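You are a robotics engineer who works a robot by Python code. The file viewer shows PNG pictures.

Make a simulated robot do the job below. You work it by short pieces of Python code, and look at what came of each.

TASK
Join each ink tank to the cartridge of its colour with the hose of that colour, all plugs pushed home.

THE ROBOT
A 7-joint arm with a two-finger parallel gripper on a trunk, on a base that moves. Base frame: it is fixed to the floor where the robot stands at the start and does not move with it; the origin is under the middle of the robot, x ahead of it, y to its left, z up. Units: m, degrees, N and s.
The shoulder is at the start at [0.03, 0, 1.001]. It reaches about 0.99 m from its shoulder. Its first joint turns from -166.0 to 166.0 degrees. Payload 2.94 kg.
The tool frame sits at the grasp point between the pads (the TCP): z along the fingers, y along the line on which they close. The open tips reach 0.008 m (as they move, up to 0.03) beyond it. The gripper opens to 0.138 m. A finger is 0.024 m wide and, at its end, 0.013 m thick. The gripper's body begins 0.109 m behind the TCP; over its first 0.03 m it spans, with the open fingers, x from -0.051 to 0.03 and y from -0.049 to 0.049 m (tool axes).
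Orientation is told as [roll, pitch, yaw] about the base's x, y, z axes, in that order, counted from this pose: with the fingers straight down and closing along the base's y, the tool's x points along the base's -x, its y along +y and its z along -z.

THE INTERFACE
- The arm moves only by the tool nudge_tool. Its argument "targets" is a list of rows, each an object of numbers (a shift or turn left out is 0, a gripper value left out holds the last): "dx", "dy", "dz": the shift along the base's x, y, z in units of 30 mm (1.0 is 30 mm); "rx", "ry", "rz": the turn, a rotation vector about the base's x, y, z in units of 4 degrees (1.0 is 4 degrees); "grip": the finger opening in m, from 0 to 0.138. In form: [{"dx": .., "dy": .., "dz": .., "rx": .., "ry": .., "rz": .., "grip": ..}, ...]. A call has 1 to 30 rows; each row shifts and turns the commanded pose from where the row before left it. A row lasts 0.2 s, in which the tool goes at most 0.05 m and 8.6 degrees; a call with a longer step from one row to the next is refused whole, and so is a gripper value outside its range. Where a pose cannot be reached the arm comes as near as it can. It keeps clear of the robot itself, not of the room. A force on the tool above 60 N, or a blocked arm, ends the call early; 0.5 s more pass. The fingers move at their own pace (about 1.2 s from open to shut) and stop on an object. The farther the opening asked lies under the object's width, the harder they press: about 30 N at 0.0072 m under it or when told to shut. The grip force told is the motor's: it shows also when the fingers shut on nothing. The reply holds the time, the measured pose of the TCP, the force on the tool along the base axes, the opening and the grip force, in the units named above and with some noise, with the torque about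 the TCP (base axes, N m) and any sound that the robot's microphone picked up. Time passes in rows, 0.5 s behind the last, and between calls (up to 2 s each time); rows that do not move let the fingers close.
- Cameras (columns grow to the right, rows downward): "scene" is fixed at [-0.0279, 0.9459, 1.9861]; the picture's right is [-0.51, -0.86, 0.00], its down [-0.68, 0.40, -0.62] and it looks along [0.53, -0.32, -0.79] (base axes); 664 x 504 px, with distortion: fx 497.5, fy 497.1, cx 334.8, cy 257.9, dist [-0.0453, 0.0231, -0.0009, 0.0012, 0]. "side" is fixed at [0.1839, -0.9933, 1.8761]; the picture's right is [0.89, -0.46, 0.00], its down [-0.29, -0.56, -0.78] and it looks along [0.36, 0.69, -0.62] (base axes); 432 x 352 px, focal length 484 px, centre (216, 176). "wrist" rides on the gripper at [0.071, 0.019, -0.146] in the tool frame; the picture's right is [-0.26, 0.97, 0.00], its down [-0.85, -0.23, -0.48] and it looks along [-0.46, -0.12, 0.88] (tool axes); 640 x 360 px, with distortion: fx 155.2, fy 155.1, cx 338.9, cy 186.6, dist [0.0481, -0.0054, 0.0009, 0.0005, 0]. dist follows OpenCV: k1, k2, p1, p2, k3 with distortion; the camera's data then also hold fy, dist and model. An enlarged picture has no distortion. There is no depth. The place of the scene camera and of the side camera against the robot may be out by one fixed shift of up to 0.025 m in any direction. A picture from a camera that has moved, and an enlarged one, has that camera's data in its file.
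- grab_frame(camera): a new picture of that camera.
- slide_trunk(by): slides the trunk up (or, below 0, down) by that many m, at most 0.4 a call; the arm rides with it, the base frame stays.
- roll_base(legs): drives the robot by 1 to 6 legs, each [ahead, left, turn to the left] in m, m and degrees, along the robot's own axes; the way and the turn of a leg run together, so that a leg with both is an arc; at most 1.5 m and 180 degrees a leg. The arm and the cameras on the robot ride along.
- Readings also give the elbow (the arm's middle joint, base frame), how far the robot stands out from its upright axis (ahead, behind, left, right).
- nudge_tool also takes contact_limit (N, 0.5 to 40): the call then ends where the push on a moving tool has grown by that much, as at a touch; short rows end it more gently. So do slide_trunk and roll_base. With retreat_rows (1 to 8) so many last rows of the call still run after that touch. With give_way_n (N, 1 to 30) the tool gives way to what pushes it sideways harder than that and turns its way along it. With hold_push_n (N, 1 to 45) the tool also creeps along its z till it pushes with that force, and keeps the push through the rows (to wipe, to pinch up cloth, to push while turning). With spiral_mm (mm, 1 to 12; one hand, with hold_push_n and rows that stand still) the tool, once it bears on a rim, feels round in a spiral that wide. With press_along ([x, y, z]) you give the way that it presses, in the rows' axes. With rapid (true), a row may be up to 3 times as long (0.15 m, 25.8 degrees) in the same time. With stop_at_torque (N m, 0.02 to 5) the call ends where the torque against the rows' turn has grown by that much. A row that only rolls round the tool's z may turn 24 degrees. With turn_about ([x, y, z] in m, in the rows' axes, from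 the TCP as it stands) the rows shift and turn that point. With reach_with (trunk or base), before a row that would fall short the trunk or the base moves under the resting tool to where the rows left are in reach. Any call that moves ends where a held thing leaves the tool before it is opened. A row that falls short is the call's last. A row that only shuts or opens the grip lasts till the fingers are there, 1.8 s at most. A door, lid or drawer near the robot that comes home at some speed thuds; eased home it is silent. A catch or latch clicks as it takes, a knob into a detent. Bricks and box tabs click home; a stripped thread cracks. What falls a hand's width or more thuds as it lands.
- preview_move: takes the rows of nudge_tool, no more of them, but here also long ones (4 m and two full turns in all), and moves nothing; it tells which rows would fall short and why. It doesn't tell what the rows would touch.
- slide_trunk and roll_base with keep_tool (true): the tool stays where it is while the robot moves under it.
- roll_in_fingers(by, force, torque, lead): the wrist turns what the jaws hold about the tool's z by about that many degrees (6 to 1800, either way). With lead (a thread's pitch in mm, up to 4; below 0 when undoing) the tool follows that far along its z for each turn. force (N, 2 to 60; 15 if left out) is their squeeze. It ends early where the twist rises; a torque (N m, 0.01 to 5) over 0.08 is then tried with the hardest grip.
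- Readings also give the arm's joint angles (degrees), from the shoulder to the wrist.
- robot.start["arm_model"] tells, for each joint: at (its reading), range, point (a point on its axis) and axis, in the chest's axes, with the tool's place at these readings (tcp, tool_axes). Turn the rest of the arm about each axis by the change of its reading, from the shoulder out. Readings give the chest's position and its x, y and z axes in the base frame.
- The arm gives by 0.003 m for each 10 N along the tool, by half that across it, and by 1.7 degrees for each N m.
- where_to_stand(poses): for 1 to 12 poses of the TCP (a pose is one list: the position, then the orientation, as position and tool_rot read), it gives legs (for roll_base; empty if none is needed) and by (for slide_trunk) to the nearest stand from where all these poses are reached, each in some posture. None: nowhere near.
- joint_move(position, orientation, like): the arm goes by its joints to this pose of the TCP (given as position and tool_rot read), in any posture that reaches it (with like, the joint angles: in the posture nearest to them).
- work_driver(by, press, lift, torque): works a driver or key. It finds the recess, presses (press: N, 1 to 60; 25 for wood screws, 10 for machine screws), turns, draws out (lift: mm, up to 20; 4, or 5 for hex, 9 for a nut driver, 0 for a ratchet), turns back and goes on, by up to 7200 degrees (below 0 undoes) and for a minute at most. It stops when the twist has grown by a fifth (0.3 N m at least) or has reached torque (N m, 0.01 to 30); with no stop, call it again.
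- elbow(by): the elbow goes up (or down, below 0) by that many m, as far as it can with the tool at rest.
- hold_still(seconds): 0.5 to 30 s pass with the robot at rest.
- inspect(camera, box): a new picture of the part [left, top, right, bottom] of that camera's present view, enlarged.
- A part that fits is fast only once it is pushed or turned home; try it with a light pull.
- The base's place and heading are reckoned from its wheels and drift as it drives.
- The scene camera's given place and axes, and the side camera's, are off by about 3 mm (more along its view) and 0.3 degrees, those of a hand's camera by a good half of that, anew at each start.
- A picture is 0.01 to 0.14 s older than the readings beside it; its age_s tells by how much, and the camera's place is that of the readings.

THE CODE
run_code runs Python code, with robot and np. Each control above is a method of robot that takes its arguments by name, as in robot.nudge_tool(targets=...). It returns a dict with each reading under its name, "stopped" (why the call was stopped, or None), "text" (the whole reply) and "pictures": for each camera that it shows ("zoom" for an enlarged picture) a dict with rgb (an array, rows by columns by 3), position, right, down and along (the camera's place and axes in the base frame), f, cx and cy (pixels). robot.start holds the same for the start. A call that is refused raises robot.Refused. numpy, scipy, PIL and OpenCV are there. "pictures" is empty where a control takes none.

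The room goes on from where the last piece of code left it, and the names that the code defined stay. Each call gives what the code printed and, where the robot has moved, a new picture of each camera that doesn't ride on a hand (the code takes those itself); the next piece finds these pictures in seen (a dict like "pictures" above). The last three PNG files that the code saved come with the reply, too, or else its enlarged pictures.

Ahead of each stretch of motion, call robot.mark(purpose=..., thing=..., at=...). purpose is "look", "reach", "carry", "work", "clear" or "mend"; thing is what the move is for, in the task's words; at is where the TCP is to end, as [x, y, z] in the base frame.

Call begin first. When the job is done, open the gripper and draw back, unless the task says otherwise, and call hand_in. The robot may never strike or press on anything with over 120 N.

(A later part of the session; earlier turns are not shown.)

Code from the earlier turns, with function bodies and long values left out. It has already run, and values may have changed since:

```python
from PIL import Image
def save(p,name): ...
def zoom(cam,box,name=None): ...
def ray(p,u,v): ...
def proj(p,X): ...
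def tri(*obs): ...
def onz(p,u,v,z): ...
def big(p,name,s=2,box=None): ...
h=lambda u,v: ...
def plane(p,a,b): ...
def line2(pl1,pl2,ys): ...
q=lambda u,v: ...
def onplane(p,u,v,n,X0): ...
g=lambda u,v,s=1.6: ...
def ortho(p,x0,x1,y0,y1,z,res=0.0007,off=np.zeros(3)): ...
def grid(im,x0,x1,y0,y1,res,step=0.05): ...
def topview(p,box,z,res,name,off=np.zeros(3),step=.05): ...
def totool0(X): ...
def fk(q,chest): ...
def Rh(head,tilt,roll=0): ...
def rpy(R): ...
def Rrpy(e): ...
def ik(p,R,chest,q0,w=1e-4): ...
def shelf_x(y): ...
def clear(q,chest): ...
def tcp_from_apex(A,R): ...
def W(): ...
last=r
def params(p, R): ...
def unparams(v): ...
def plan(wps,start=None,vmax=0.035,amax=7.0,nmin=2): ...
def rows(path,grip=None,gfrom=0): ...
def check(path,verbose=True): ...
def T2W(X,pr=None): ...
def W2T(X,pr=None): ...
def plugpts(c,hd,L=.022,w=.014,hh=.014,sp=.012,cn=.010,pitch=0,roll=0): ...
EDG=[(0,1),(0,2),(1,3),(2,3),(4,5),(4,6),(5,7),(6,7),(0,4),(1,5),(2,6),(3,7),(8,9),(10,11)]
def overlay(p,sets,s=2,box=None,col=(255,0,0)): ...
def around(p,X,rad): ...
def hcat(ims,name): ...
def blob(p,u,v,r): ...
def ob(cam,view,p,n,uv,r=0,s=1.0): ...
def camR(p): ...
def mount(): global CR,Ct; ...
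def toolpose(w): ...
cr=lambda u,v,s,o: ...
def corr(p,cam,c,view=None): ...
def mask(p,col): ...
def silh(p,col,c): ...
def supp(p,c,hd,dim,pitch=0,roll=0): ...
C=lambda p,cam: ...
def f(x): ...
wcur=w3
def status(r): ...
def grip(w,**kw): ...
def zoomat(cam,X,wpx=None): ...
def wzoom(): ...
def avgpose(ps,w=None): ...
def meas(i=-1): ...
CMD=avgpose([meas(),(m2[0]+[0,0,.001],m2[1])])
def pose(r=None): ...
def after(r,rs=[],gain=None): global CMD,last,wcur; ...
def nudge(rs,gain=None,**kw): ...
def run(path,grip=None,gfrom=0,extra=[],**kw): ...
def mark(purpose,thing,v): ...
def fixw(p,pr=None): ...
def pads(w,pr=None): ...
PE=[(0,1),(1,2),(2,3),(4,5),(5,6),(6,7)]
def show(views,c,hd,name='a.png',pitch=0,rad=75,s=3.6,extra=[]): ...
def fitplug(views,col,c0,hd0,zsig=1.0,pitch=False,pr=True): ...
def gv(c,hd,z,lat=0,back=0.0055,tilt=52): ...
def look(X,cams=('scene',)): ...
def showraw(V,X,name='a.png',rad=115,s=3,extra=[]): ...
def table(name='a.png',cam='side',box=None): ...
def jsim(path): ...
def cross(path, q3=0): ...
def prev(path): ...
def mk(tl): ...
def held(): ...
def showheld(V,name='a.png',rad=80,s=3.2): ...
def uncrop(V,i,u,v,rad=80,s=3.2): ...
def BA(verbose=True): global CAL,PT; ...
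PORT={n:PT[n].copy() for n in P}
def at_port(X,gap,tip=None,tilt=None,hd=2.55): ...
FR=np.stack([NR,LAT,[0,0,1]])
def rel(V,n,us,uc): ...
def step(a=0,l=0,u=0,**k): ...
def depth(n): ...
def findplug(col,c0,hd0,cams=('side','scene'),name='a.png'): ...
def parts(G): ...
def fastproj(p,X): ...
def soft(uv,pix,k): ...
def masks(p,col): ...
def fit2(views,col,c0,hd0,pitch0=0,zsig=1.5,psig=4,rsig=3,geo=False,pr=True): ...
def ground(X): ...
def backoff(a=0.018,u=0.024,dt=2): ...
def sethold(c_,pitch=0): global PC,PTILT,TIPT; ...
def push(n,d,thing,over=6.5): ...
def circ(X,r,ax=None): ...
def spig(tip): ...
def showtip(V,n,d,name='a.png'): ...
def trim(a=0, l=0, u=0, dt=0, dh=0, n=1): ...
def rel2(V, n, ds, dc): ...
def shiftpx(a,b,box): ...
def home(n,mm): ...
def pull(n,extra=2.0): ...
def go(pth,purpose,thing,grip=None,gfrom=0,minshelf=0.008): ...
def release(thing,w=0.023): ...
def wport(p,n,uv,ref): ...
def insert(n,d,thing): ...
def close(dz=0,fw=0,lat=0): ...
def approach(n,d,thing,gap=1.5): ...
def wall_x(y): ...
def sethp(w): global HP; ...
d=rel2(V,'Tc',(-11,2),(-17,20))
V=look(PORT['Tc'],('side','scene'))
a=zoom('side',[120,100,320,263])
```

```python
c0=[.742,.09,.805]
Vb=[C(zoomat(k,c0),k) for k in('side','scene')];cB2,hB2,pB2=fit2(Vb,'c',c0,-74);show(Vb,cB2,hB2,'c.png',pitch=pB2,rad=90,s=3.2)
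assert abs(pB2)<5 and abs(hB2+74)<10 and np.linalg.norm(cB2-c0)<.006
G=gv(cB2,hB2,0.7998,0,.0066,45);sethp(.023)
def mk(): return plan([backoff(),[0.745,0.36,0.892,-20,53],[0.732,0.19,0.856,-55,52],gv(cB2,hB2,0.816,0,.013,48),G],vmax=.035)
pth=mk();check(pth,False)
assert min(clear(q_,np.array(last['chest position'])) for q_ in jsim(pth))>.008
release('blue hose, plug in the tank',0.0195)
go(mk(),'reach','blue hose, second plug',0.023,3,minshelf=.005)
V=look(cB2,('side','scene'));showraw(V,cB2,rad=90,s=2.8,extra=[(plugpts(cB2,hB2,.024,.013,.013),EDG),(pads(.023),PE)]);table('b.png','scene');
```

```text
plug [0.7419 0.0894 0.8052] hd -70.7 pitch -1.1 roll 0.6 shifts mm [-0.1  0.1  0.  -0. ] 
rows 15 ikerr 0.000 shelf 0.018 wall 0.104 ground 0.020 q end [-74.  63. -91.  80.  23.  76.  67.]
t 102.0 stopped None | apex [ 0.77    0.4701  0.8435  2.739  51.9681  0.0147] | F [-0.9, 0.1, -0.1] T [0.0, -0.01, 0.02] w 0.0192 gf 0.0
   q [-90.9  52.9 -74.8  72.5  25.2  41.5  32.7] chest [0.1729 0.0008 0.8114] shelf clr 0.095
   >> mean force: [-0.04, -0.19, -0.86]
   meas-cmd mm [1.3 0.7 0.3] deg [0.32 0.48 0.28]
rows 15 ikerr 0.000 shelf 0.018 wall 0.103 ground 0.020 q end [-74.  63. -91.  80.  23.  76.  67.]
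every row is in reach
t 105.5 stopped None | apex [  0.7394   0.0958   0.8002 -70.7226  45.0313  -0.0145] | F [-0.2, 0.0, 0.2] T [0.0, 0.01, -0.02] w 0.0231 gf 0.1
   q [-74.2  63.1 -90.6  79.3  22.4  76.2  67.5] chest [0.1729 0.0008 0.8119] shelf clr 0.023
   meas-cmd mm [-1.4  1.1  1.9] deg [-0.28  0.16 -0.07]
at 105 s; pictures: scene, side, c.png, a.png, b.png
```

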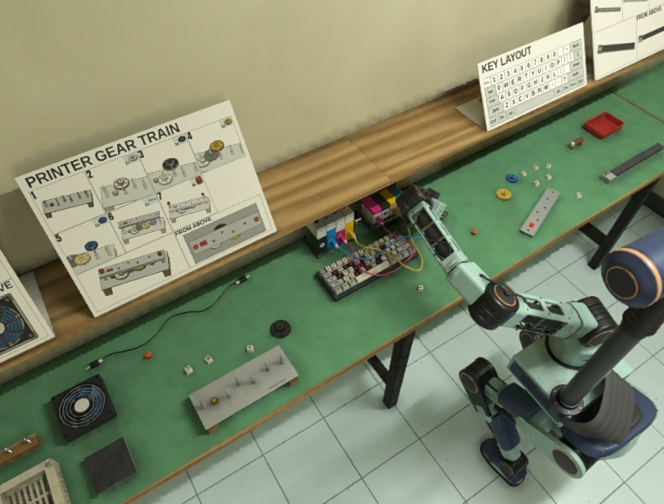

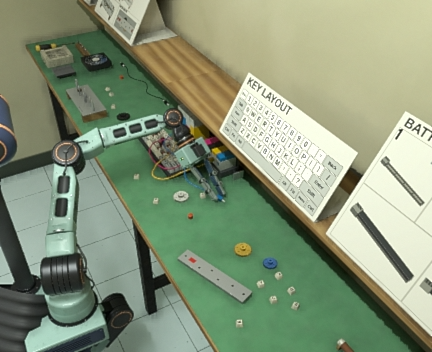

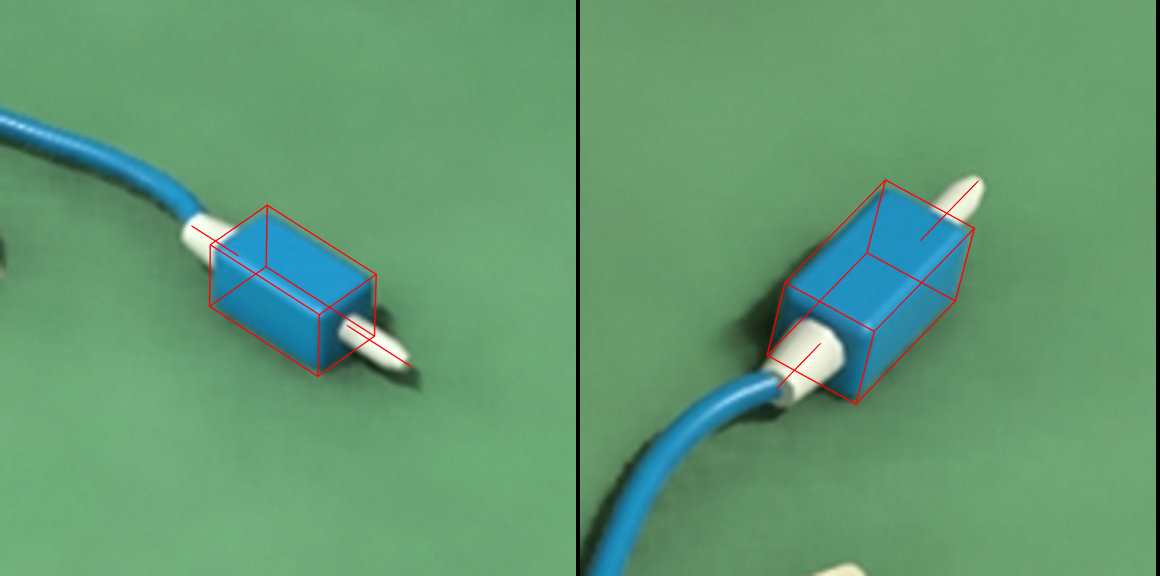

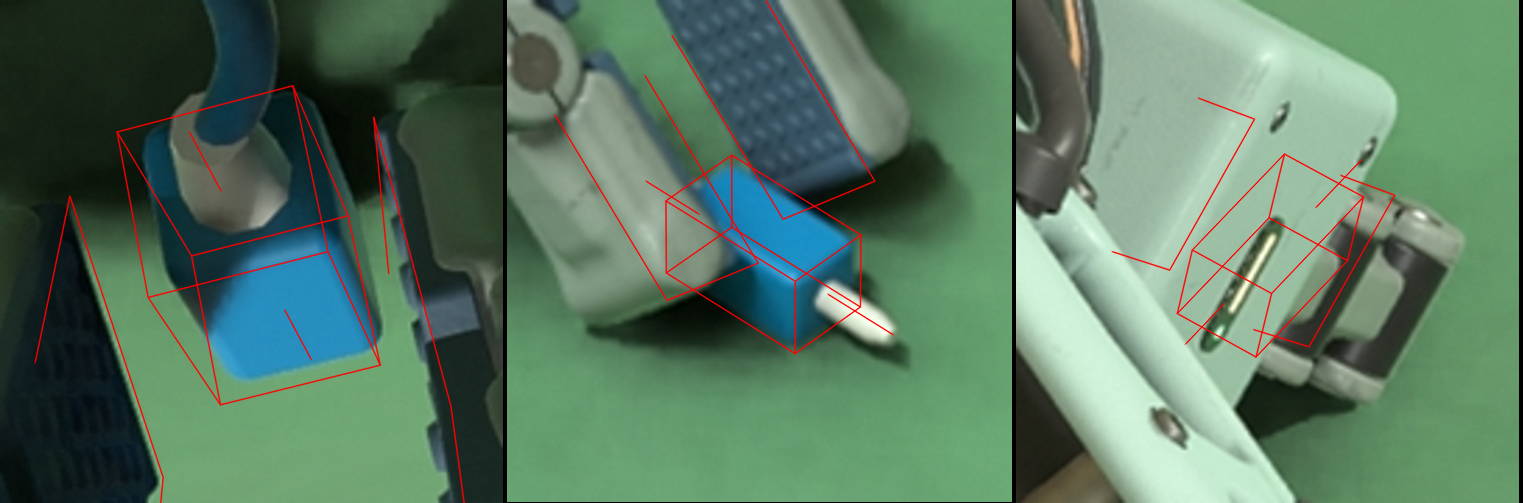

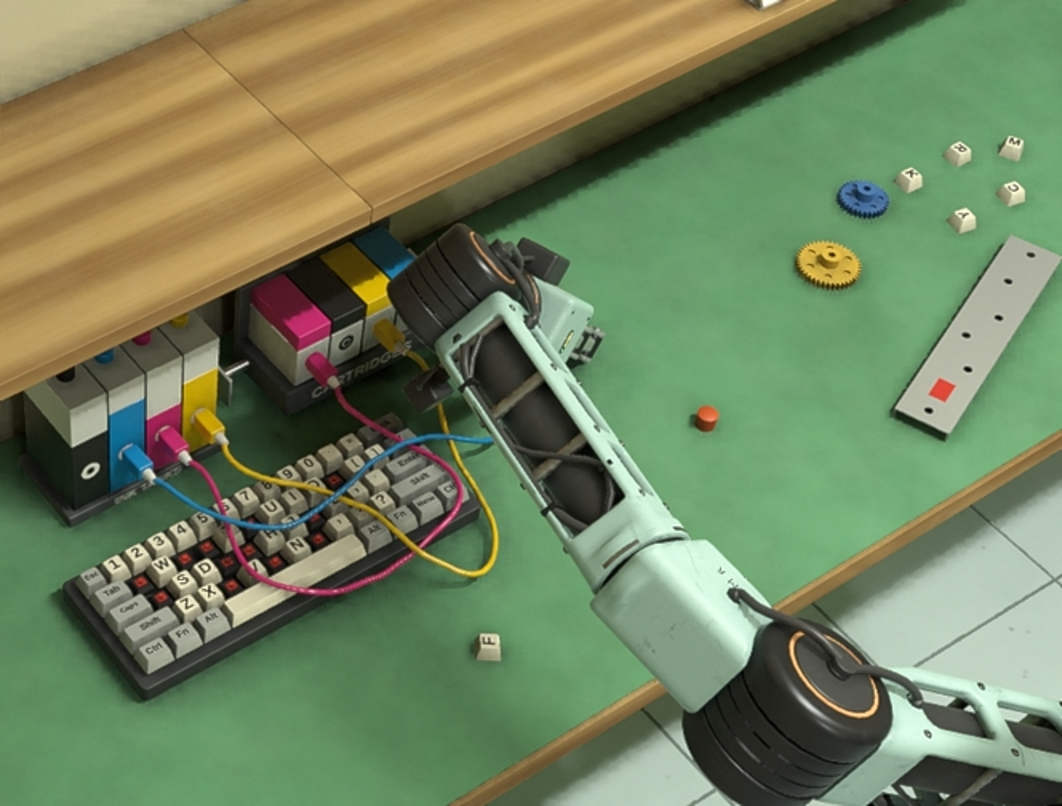

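```python
close(-0.0012,0,0.0012)
sethold(cB2+[0,0,-0.0008],-1.0);sethp(.013)
XP=PORT['Cc']+[0.0,-0.0005,0]
pth=plan([[0.741,0.097,0.828,-67,50],[0.748,0.115,0.876,-48,53],[0.748,0.175,0.88,-14,50],at_port(XP+[0,0,.006],0.015),at_port(XP,0.005)],vmax=.03)
go(pth,'carry','blue hose, plug to the blue cartridge')
V=look(PORT['Cc'],('side','scene'));showtip(V,'Cc',[-5,0,0]);big(V[0],'b.png',1.6);table('c.png','scene',[300,170,480,307]);
```

```text
t 106.4 stopped None | apex [  0.7404   0.0963   0.7992 -70.7367  45.0678  -0.0162] | F [0.5, 0.0, 0.0] T [0.03, -0.01, 0.01] w 0.0131 gf 29.9
   q [-74.1  63.2 -90.4  79.2  22.5  76.1  67.6] chest [0.1729 0.0008 0.8119] shelf clr 0.024
   meas-cmd mm [-0.9  0.7  1. ] deg [-0.07  0.18 -0.01]
PC [0.0033 0.     0.0308] PTILT 46.06782996053514 TIP [-0.0139  0.      0.0486]
rows 14 ikerr 0.000 shelf 0.023 wall 0.120 ground 0.019 q end [-98.  21. -82. 108.  12.  25.  13.]
every row is in reach
t 110.7 stopped None | apex [ 0.7625  0.2068  0.843   2.4788 46.0767  0.0512] | F [0.2, 0.6, -0.3] T [0.02, -0.05, 0.04] w 0.0131 gf 29.0
   q [-76.9   8.  -51.6 108.3 -27.2  26.7  45.8] chest [0.1729 0.0008 0.8115] shelf clr 0.079
   meas-cmd mm [-2.3 -1.2 -1.7] deg [-0.36  0.04  0.26]
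at 111 s; pictures: scene, side, a.png, b.png, c.png
```

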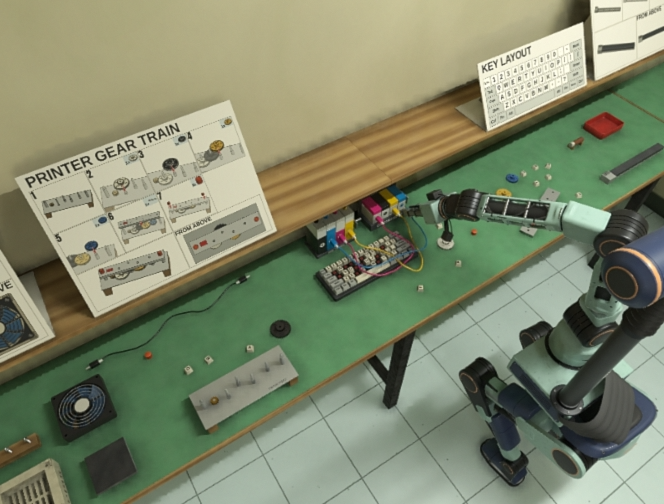

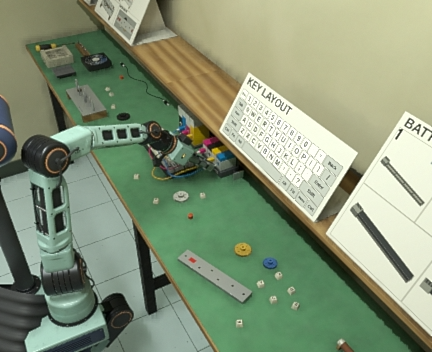

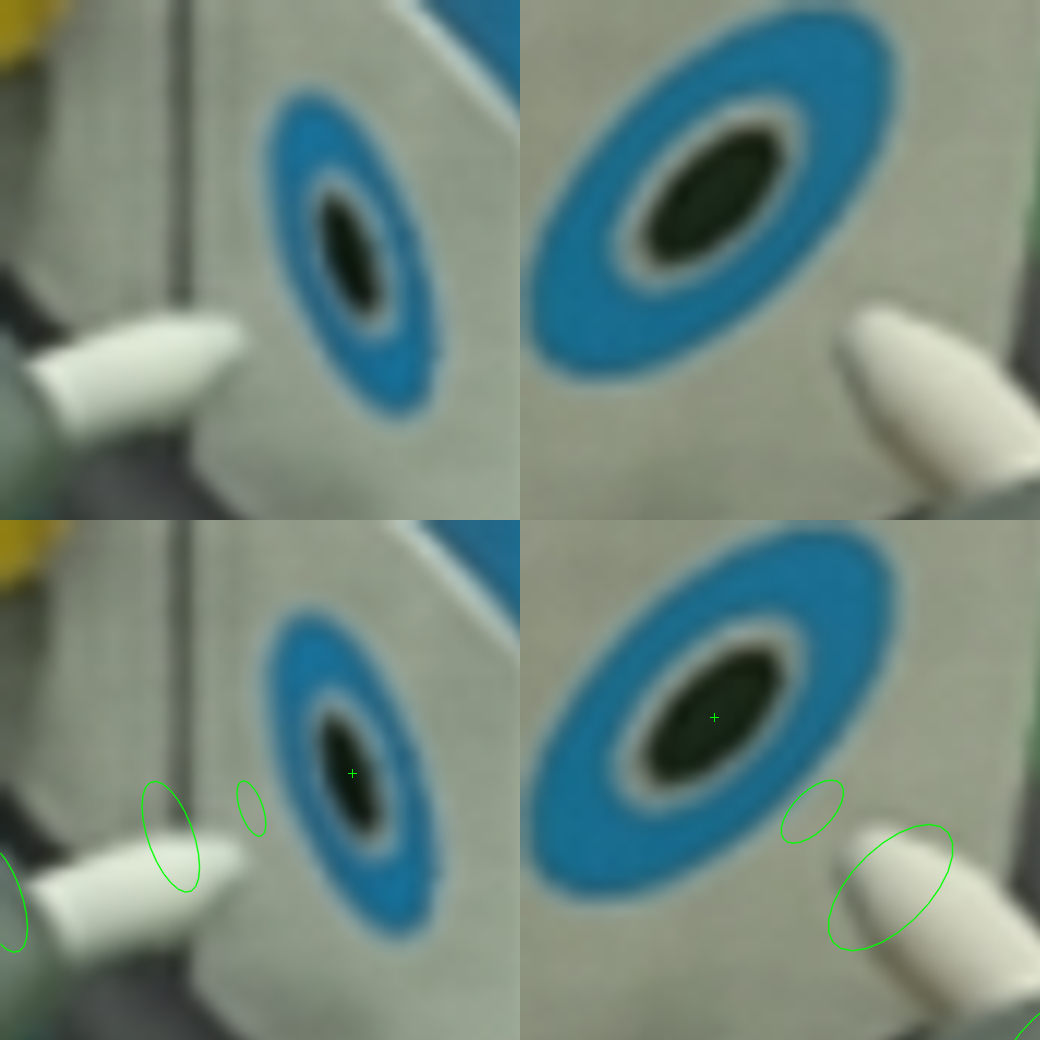

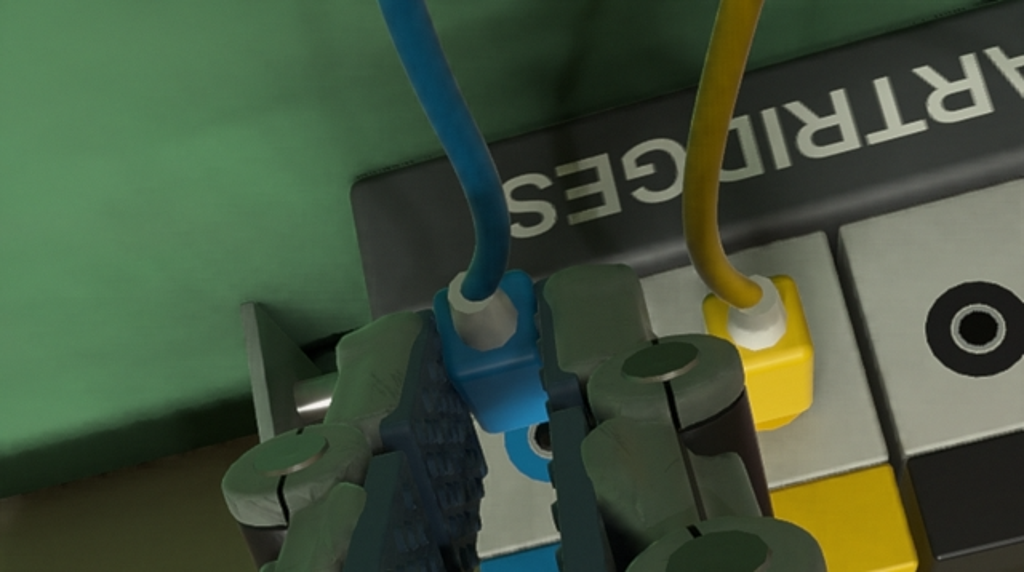

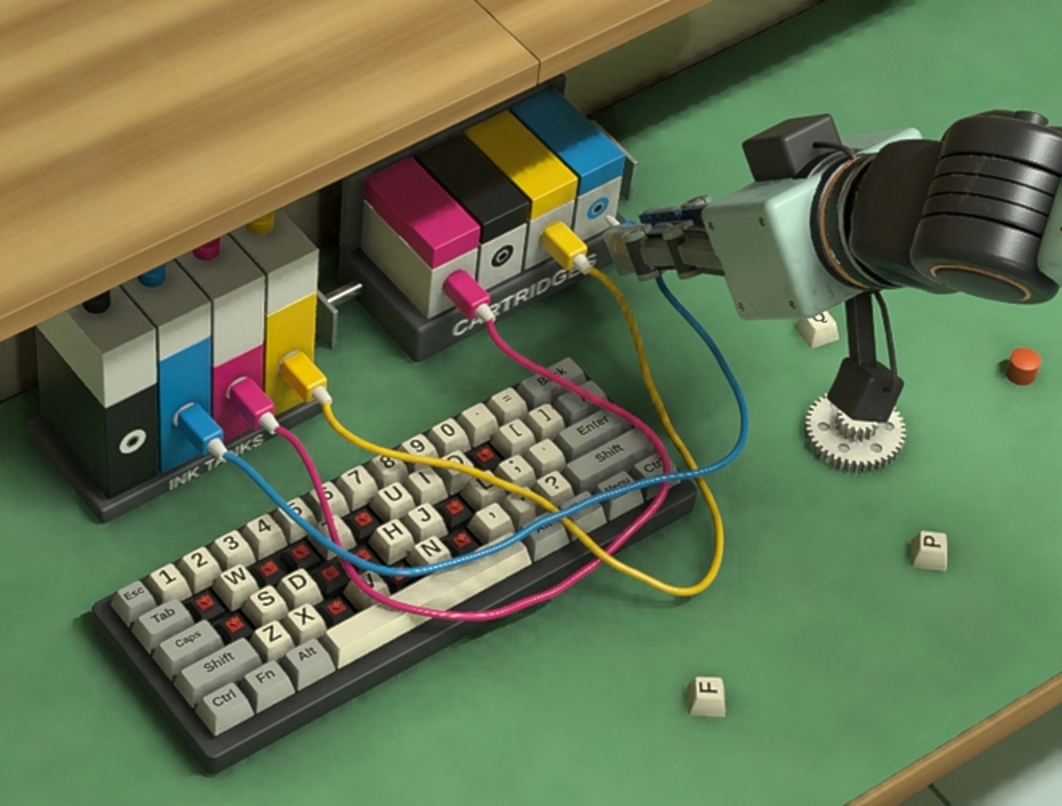

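```python
V2=look(PORT['Cc'],('side','scene'));print('settle',shiftpx(V[0],V2[0],[480,60,640,300]))
d=rel2(V,'Cc',(-117,88),(151,143))
V=approach('Cc',d*[1,.6,.7],'blue hose, plug into the blue cartridge',gap=1.6)
```

```text
settle [-0.02  0.  ]
tip rel port mm [-6.51 -1.17 -1.54] miss 0.03
t 111.6 stopped None | apex [ 0.767   0.2076  0.8438  2.5154 46.061   0.0568] | F [0.4, -0.1, 0.5] T [0.01, 0.02, 0.02] w 0.0131 gf 30.2
   q [-75.    8.8 -50.4 107.1 -24.7  26.6  42.9] chest [0.1729 0.0008 0.8115] shelf clr 0.074
   meas-cmd mm [-1.7 -0.2 -1.1] deg [ 0.18 -0.08  0.03]
at 112 s; pictures: scene, side, a.png
```

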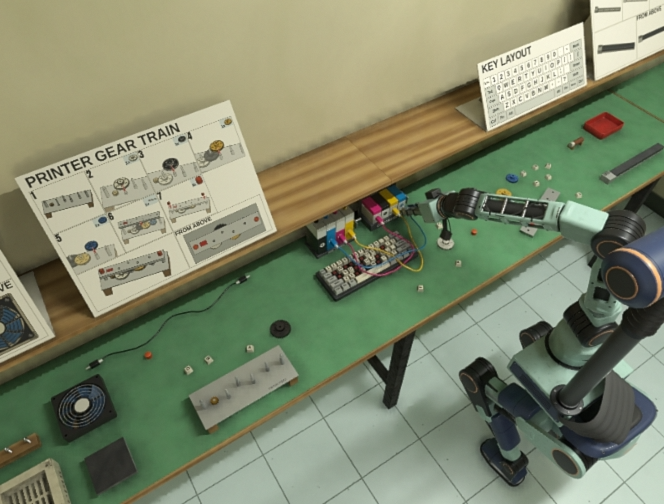

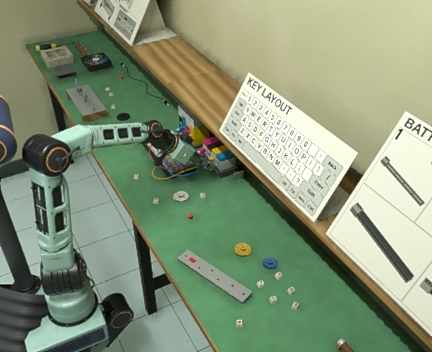

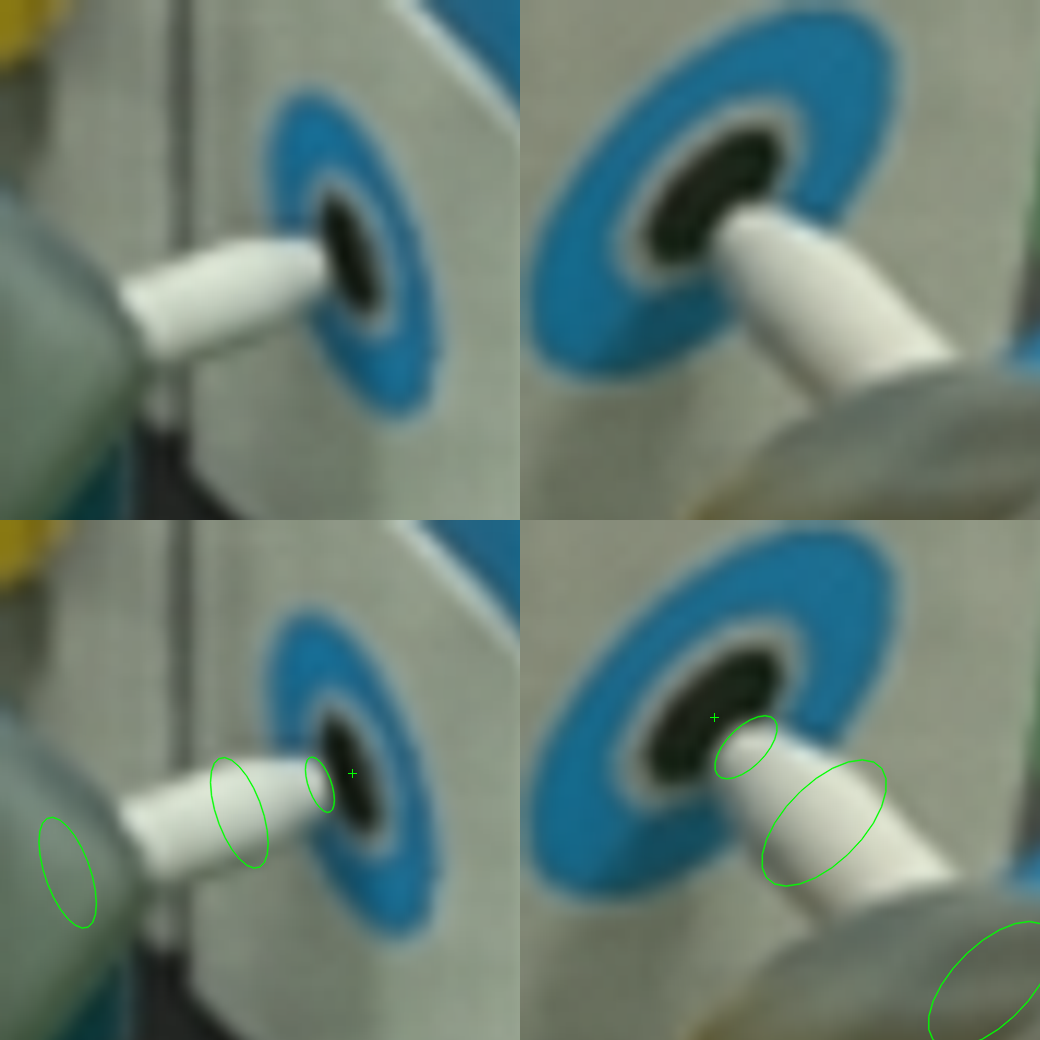

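```python
d=rel2(V,'Cc',(-35,13),(28,41))
ok=insert('Cc',d+[0,.25,0],'blue hose, plug into the blue cartridge')
V=look(PORT['Cc'],('side','scene'));showraw(V,PORT['Cc'],'a.png',rad=75,s=3.3)
sK=zoom('scene',[40,215,345,447]);topview(C(sK,'scene'),(0.38,0.92,0.4,1.4),0.804,0.0008,'b.png');big(sK,'c.png',1.7)
```

```text
tip rel port mm [-1.68  0.19 -0.24] miss 0.06
t 113.1 stopped None | apex [ 0.7743  0.2075  0.8441  2.5154 46.061   0.0568] | F [-2.2, -1.7, 0.4] T [-0.04, 0.15, -0.08] w 0.0131 gf 29.8
   q [-72.7  10.1 -49.1 105.7 -21.8  26.7  40.3] chest [0.1728 0.0007 0.8115] shelf clr 0.068
   meas-cmd mm [-1.9  0.6 -1.2] deg [ 0.07 -0.28  0.03]
   tip meas [ 4.5  0.2 -0.6] cmd [ 6.3 -0.5  0.7] F(port axes) [-2.3 -1.6  0.4]
t 114.8 stopped None | apex [ 0.7883  0.2082  0.8441  2.5154 46.061   0.0568] | F [-17.3, -2.7, 0.6] T [-0.09, 0.3, -0.03] w 0.0131 gf 29.7
   q [-69.2  11.6 -46.8 103.6 -17.7  27.6  36.2] chest [0.1707 0.0003 0.8113] shelf clr 0.061
   >> heard: snap
   meas-cmd mm [-8.7 -0.  -0.2] deg [ 0.09 -0.99 -0.08]
   tip meas [11.7 -0.1  0. ] cmd [20.3 -0.5  0.7] F(port axes) [-17.4  -1.9   0.6]
t 115.8 stopped None | apex [ 0.7794  0.2078  0.8441  2.5154 46.061   0.0568] | F [-0.5, -0.7, -3.0] T [-0.04, 0.17, 0.05] w 0.0131 gf 29.9
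   q [-70.5  11.  -47.7 104.5 -19.5  26.7  37.9] chest [0.1729 0.0009 0.8113] shelf clr 0.063
   >> mean force: [-0.11, -0.28, -2.7]
   meas-cmd mm [ 0.2  1.  -0.3] deg [ 0.18 -0.37 -0.01]
   tip meas [11.7  0.6  0.2] cmd [11.4 -0.5  0.7] F(port axes) [-0.1 -0.3 -2.7]
at 116 s; pictures: scene, side, a.png, b.png, c.png
```

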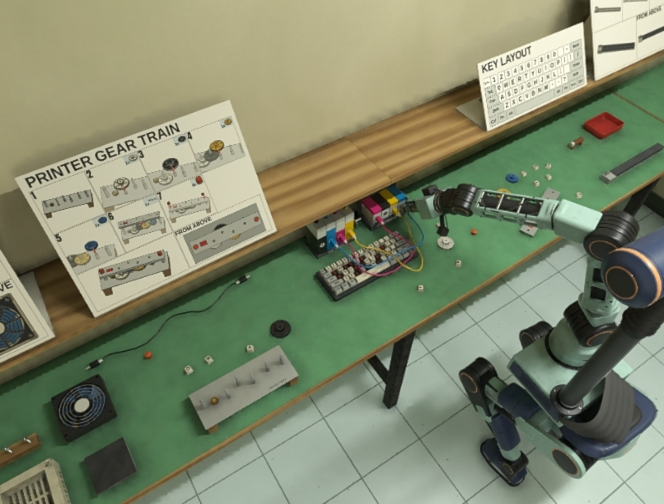

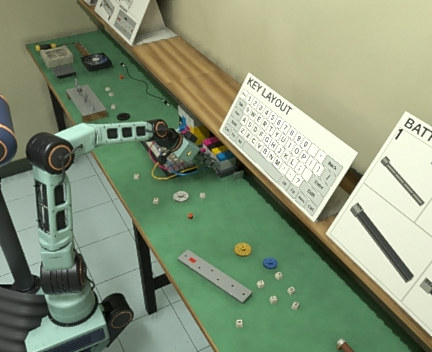

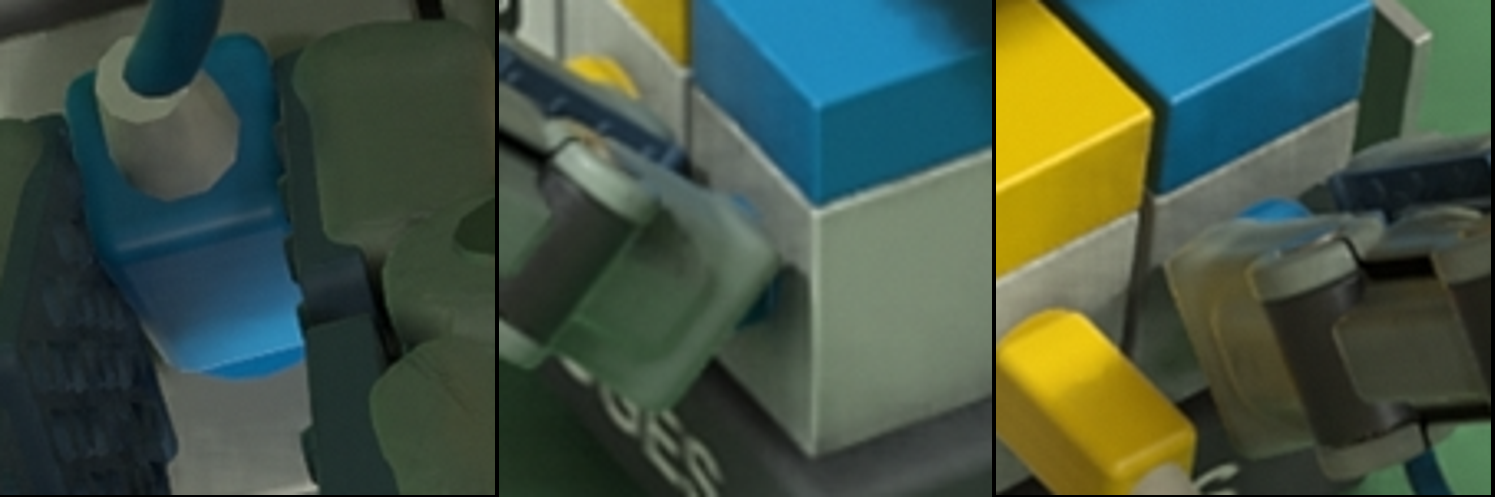

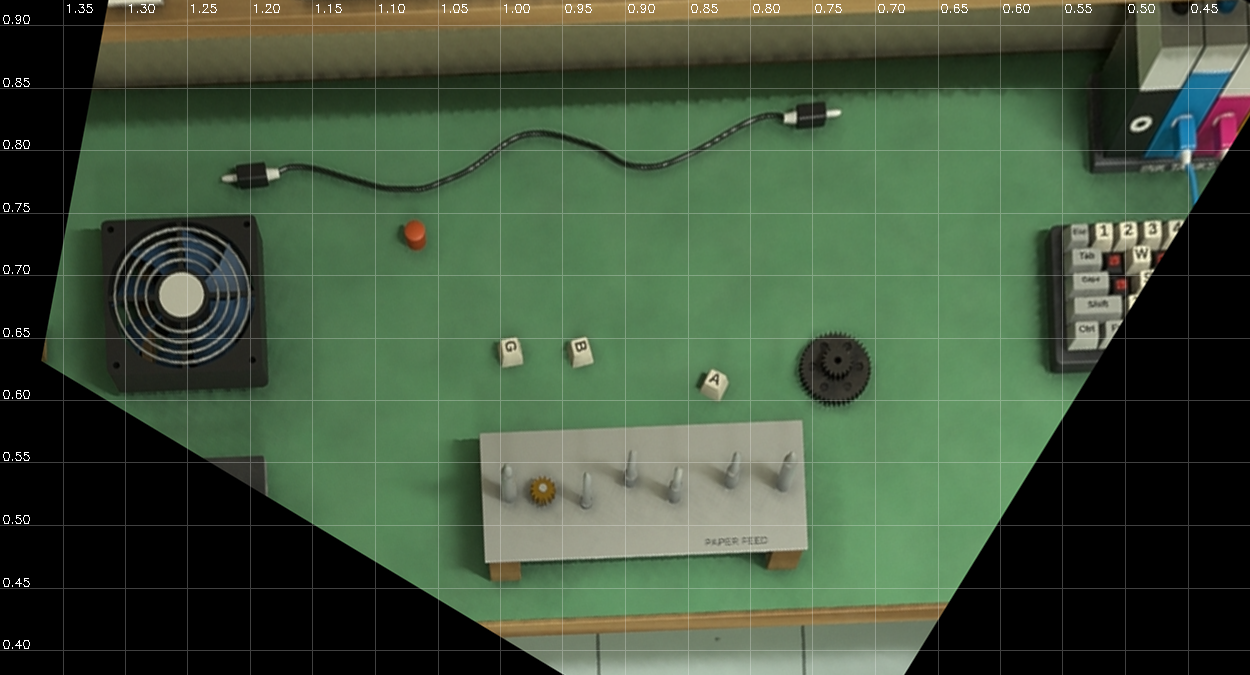

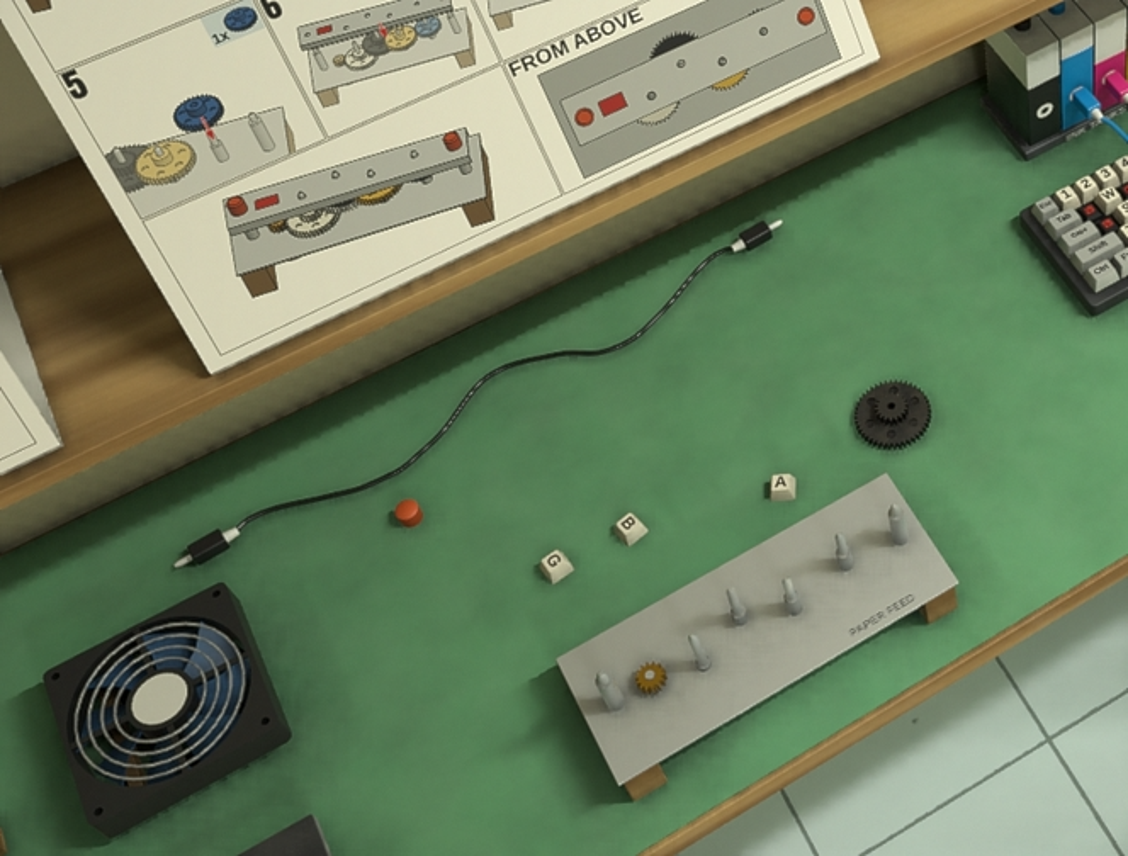

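```python
nudge([step(-1.8,0,-.3),{},{}],gain=0);depth('Cc')
assert (FR@np.array(last['mean force']))[0]>1.0
release('blue hose, plug in the cartridge',0.0195)
sethp(.02)
pth=plan([backoff(dt=1),[0.735,0.19,0.893,-10,49]],vmax=.03)
go(pth,'clear','blue hose, plug in the cartridge',0.027,2)
wb4=fixw(zoom('wrist',[270,90,520,231]));big(wb4,'a.png',1.6);CMDb=CMD
robot.mark(purpose='reach',thing='black hose, near plug',at=(CMD[0]+[-0.02,0.75,0]).tolist())
r=robot.roll_base(legs=[[-0.02,0.75,0]]);print(r['text']);after(r,[],gain=1)
big(wcur,'b.png',1.8)
```

```text
t 116.5 stopped None | apex [ 0.7776  0.2077  0.8438  2.5154 46.061   0.0568] | F [5.3, 0.3, -1.9] T [-0.01, -0.02, -0.02] w 0.0131 gf 30.3
   q [-71.2  10.9 -48.3 105.  -20.5  26.1  39. ] chest [0.173  0.0008 0.8114] shelf clr 0.064
   >> mean force: [4.31, -0.05, -2.41]
   meas-cmd mm [ 1.7  0.4 -0.3] deg [0.19 0.15 0.03]
   tip meas [11.2 -0.1  0.3] cmd [ 9.6 -0.5  0.4] F(port axes) [ 4.3 -0.2 -2.4]
t 117.5 stopped None | apex [ 0.778   0.2077  0.8438  2.556  46.0504  0.0646] | F [-0.5, 0.0, -0.5] T [0.01, 0.03, 0.01] w 0.019 gf 0.1
   q [-70.8  11.  -48.  104.7 -20.   26.3  38.5] chest [0.1726 0.0008 0.8114] shelf clr 0.063
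   >> mean force: [0.42, -0.26, -0.27]
   meas-cmd mm [1.4 0.1 0.1] deg [ 0.14 -0.04  0.03]
rows 5 ikerr 0.000 shelf 0.065 wall 0.105 ground 0.064 q end [-83.   3. -48. 105. -46.  44.  71.]
every row is in reach
t 119.0 stopped None | apex [ 0.735   0.1905  0.893  -9.9741 49.035   0.021 ] | F [-0.1, -0.1, 0.2] T [0.03, -0.01, 0.0] w 0.0271 gf 0.1
   q [-85.7   3.  -51.3 105.3 -46.   44.1  70.9] chest [0.1726 0.0008 0.8114] shelf clr 0.108
   meas-cmd mm [-0.   2.6  0.1] deg [0.13 0.18 0.1 ]
t: 125.8
position: [0.7087, 0.9304, 0.9213]
tool_rot: [-0.1, -49.3, -11.3]
force: [0.5, 0.0, -0.7]
torque: [-0.04, 0.01, -0.02]
width: 0.0271
grip_force: 0.0
joint angles: [-85.6, 3.1, -51.3, 105.3, -45.9, 44.1, 70.8]
elbow: [0.2173, 0.7853, 1.1698]
trunk travel left (down, up): [-0.032, 0.422]
robot x, y, heading: [0.1547, 0.747, -1.4]
stands out: [0.583, 0.283, 0.283, 0.283]
chest position: [0.1554, 0.7482, 0.8123]
chest axes: [[0.9997, -0.0254, 0.0], [0.0254, 0.9997, -0.0002], [0.0, 0.0002, 1.0]]
t 125.8 stopped None | apex [  0.7234   0.9264   0.8931 -11.3425  49.2387  -0.0068] | F [0.5, 0.0, -0.7] T [-0.04, 0.01, -0.02] w 0.0271 gf 0.0
   q [-85.6   3.1 -51.3 105.3 -45.9  44.1  70.8] chest [0.1554 0.7482 0.8123] shelf clr 0.092
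   meas-cmd mm [-11.6 735.9   0.1] deg [-1.37  0.2  -0.03]
at 126 s; pictures: scene, side, a.png, b.png
```

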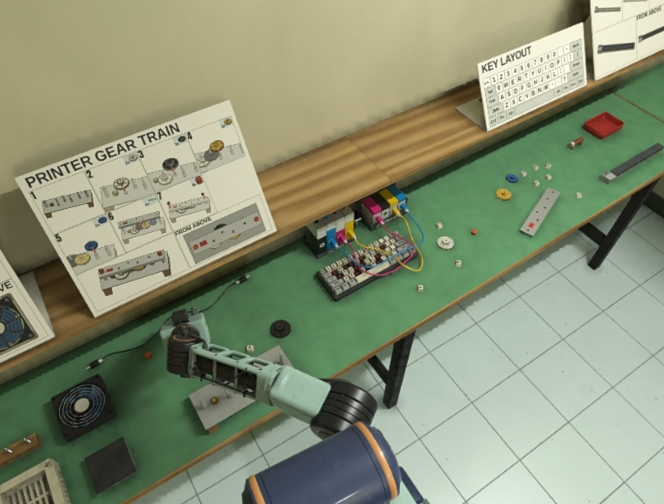

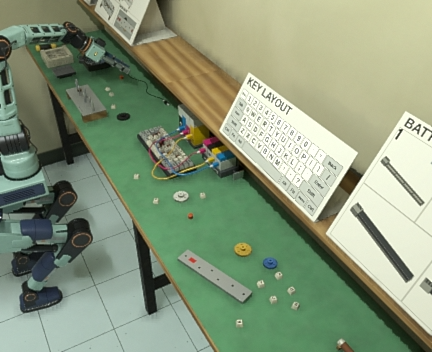

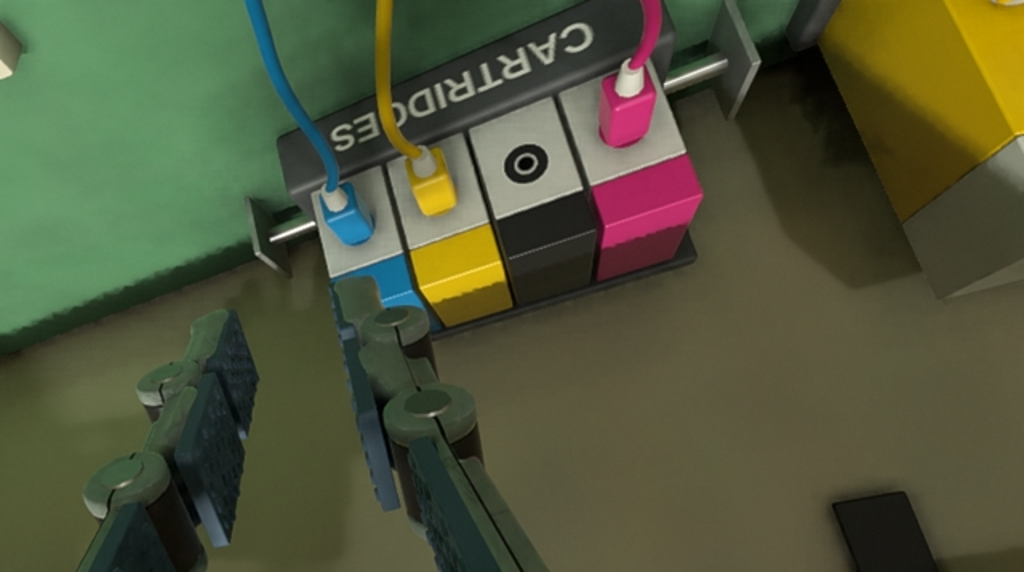

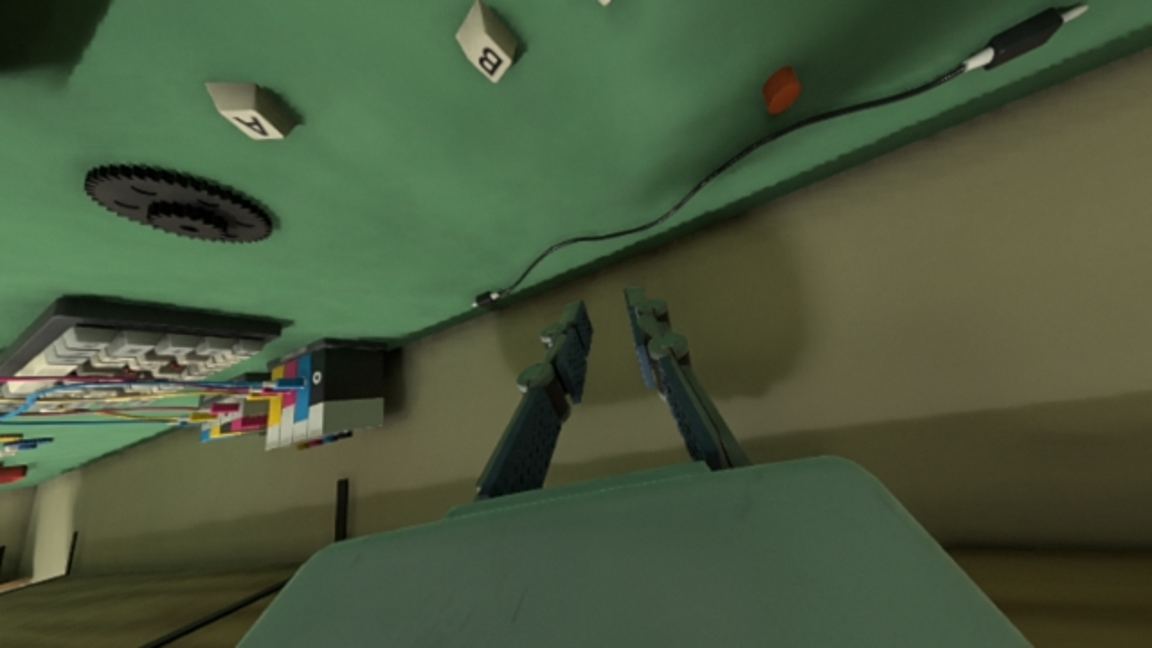

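```python
c0=[.828,.752,.805]
Vk=[C(zoomat(k,c0),k) for k in('side','scene')];cK1,hK1,pK1=fit2(Vk,'k',c0,-85,psig=.5,rsig=.5);show(Vk,cK1,hK1,'c.png',pitch=pK1,rad=90,s=3.2)
c0=[.78,1.2,.805]
Vk2=[C(zoomat(k,c0),k) for k in('scene',)];cK2,hK2,pK2=fit2(Vk2,'k',c0,96,zsig=.1,psig=.1,rsig=.1)
wa=fixw(zoom('wrist',[130,150,300,246]));wb=fixw(zoom('wrist',[400,0,620,124]));wc_=fixw(zoom('wrist',[60,240,272,360]))
ex=[(plugpts(cK1,hK1,.024,.013,.013),EDG),(plugpts(cK2,hK2,.024,.013,.013),EDG),(PORT['Tk'][None],None)]
Image.fromarray(np.vstack([overlay(C(wa,'wrist'),[ex[0],ex[2]],1.6),overlay(C(wb,'wrist'),[ex[1]],1.6)])).save('a.png')
br=np.array([[.888,.355,.96],[.888,.355,1.105],[.70,.347,1.105]])
Image.fromarray(overlay(C(wc_,'wrist'),[(br,[(0,1),(1,2)])],1.6)).save('b.png');print(wa['rgb'].shape)
```

```text
plug [0.8267 0.7529 0.8042] hd -83.3 pitch -0.6 roll 1.4 shifts mm [-1.3 -0.9  0.3 -0.5] 
plug [0.7785 1.1981 0.805 ] hd 95.9 pitch -0.0 roll -0.0 shifts mm [-0.   0.2] 
(358, 640, 3)
at 126 s; pictures: c.png, a.png, b.png
```

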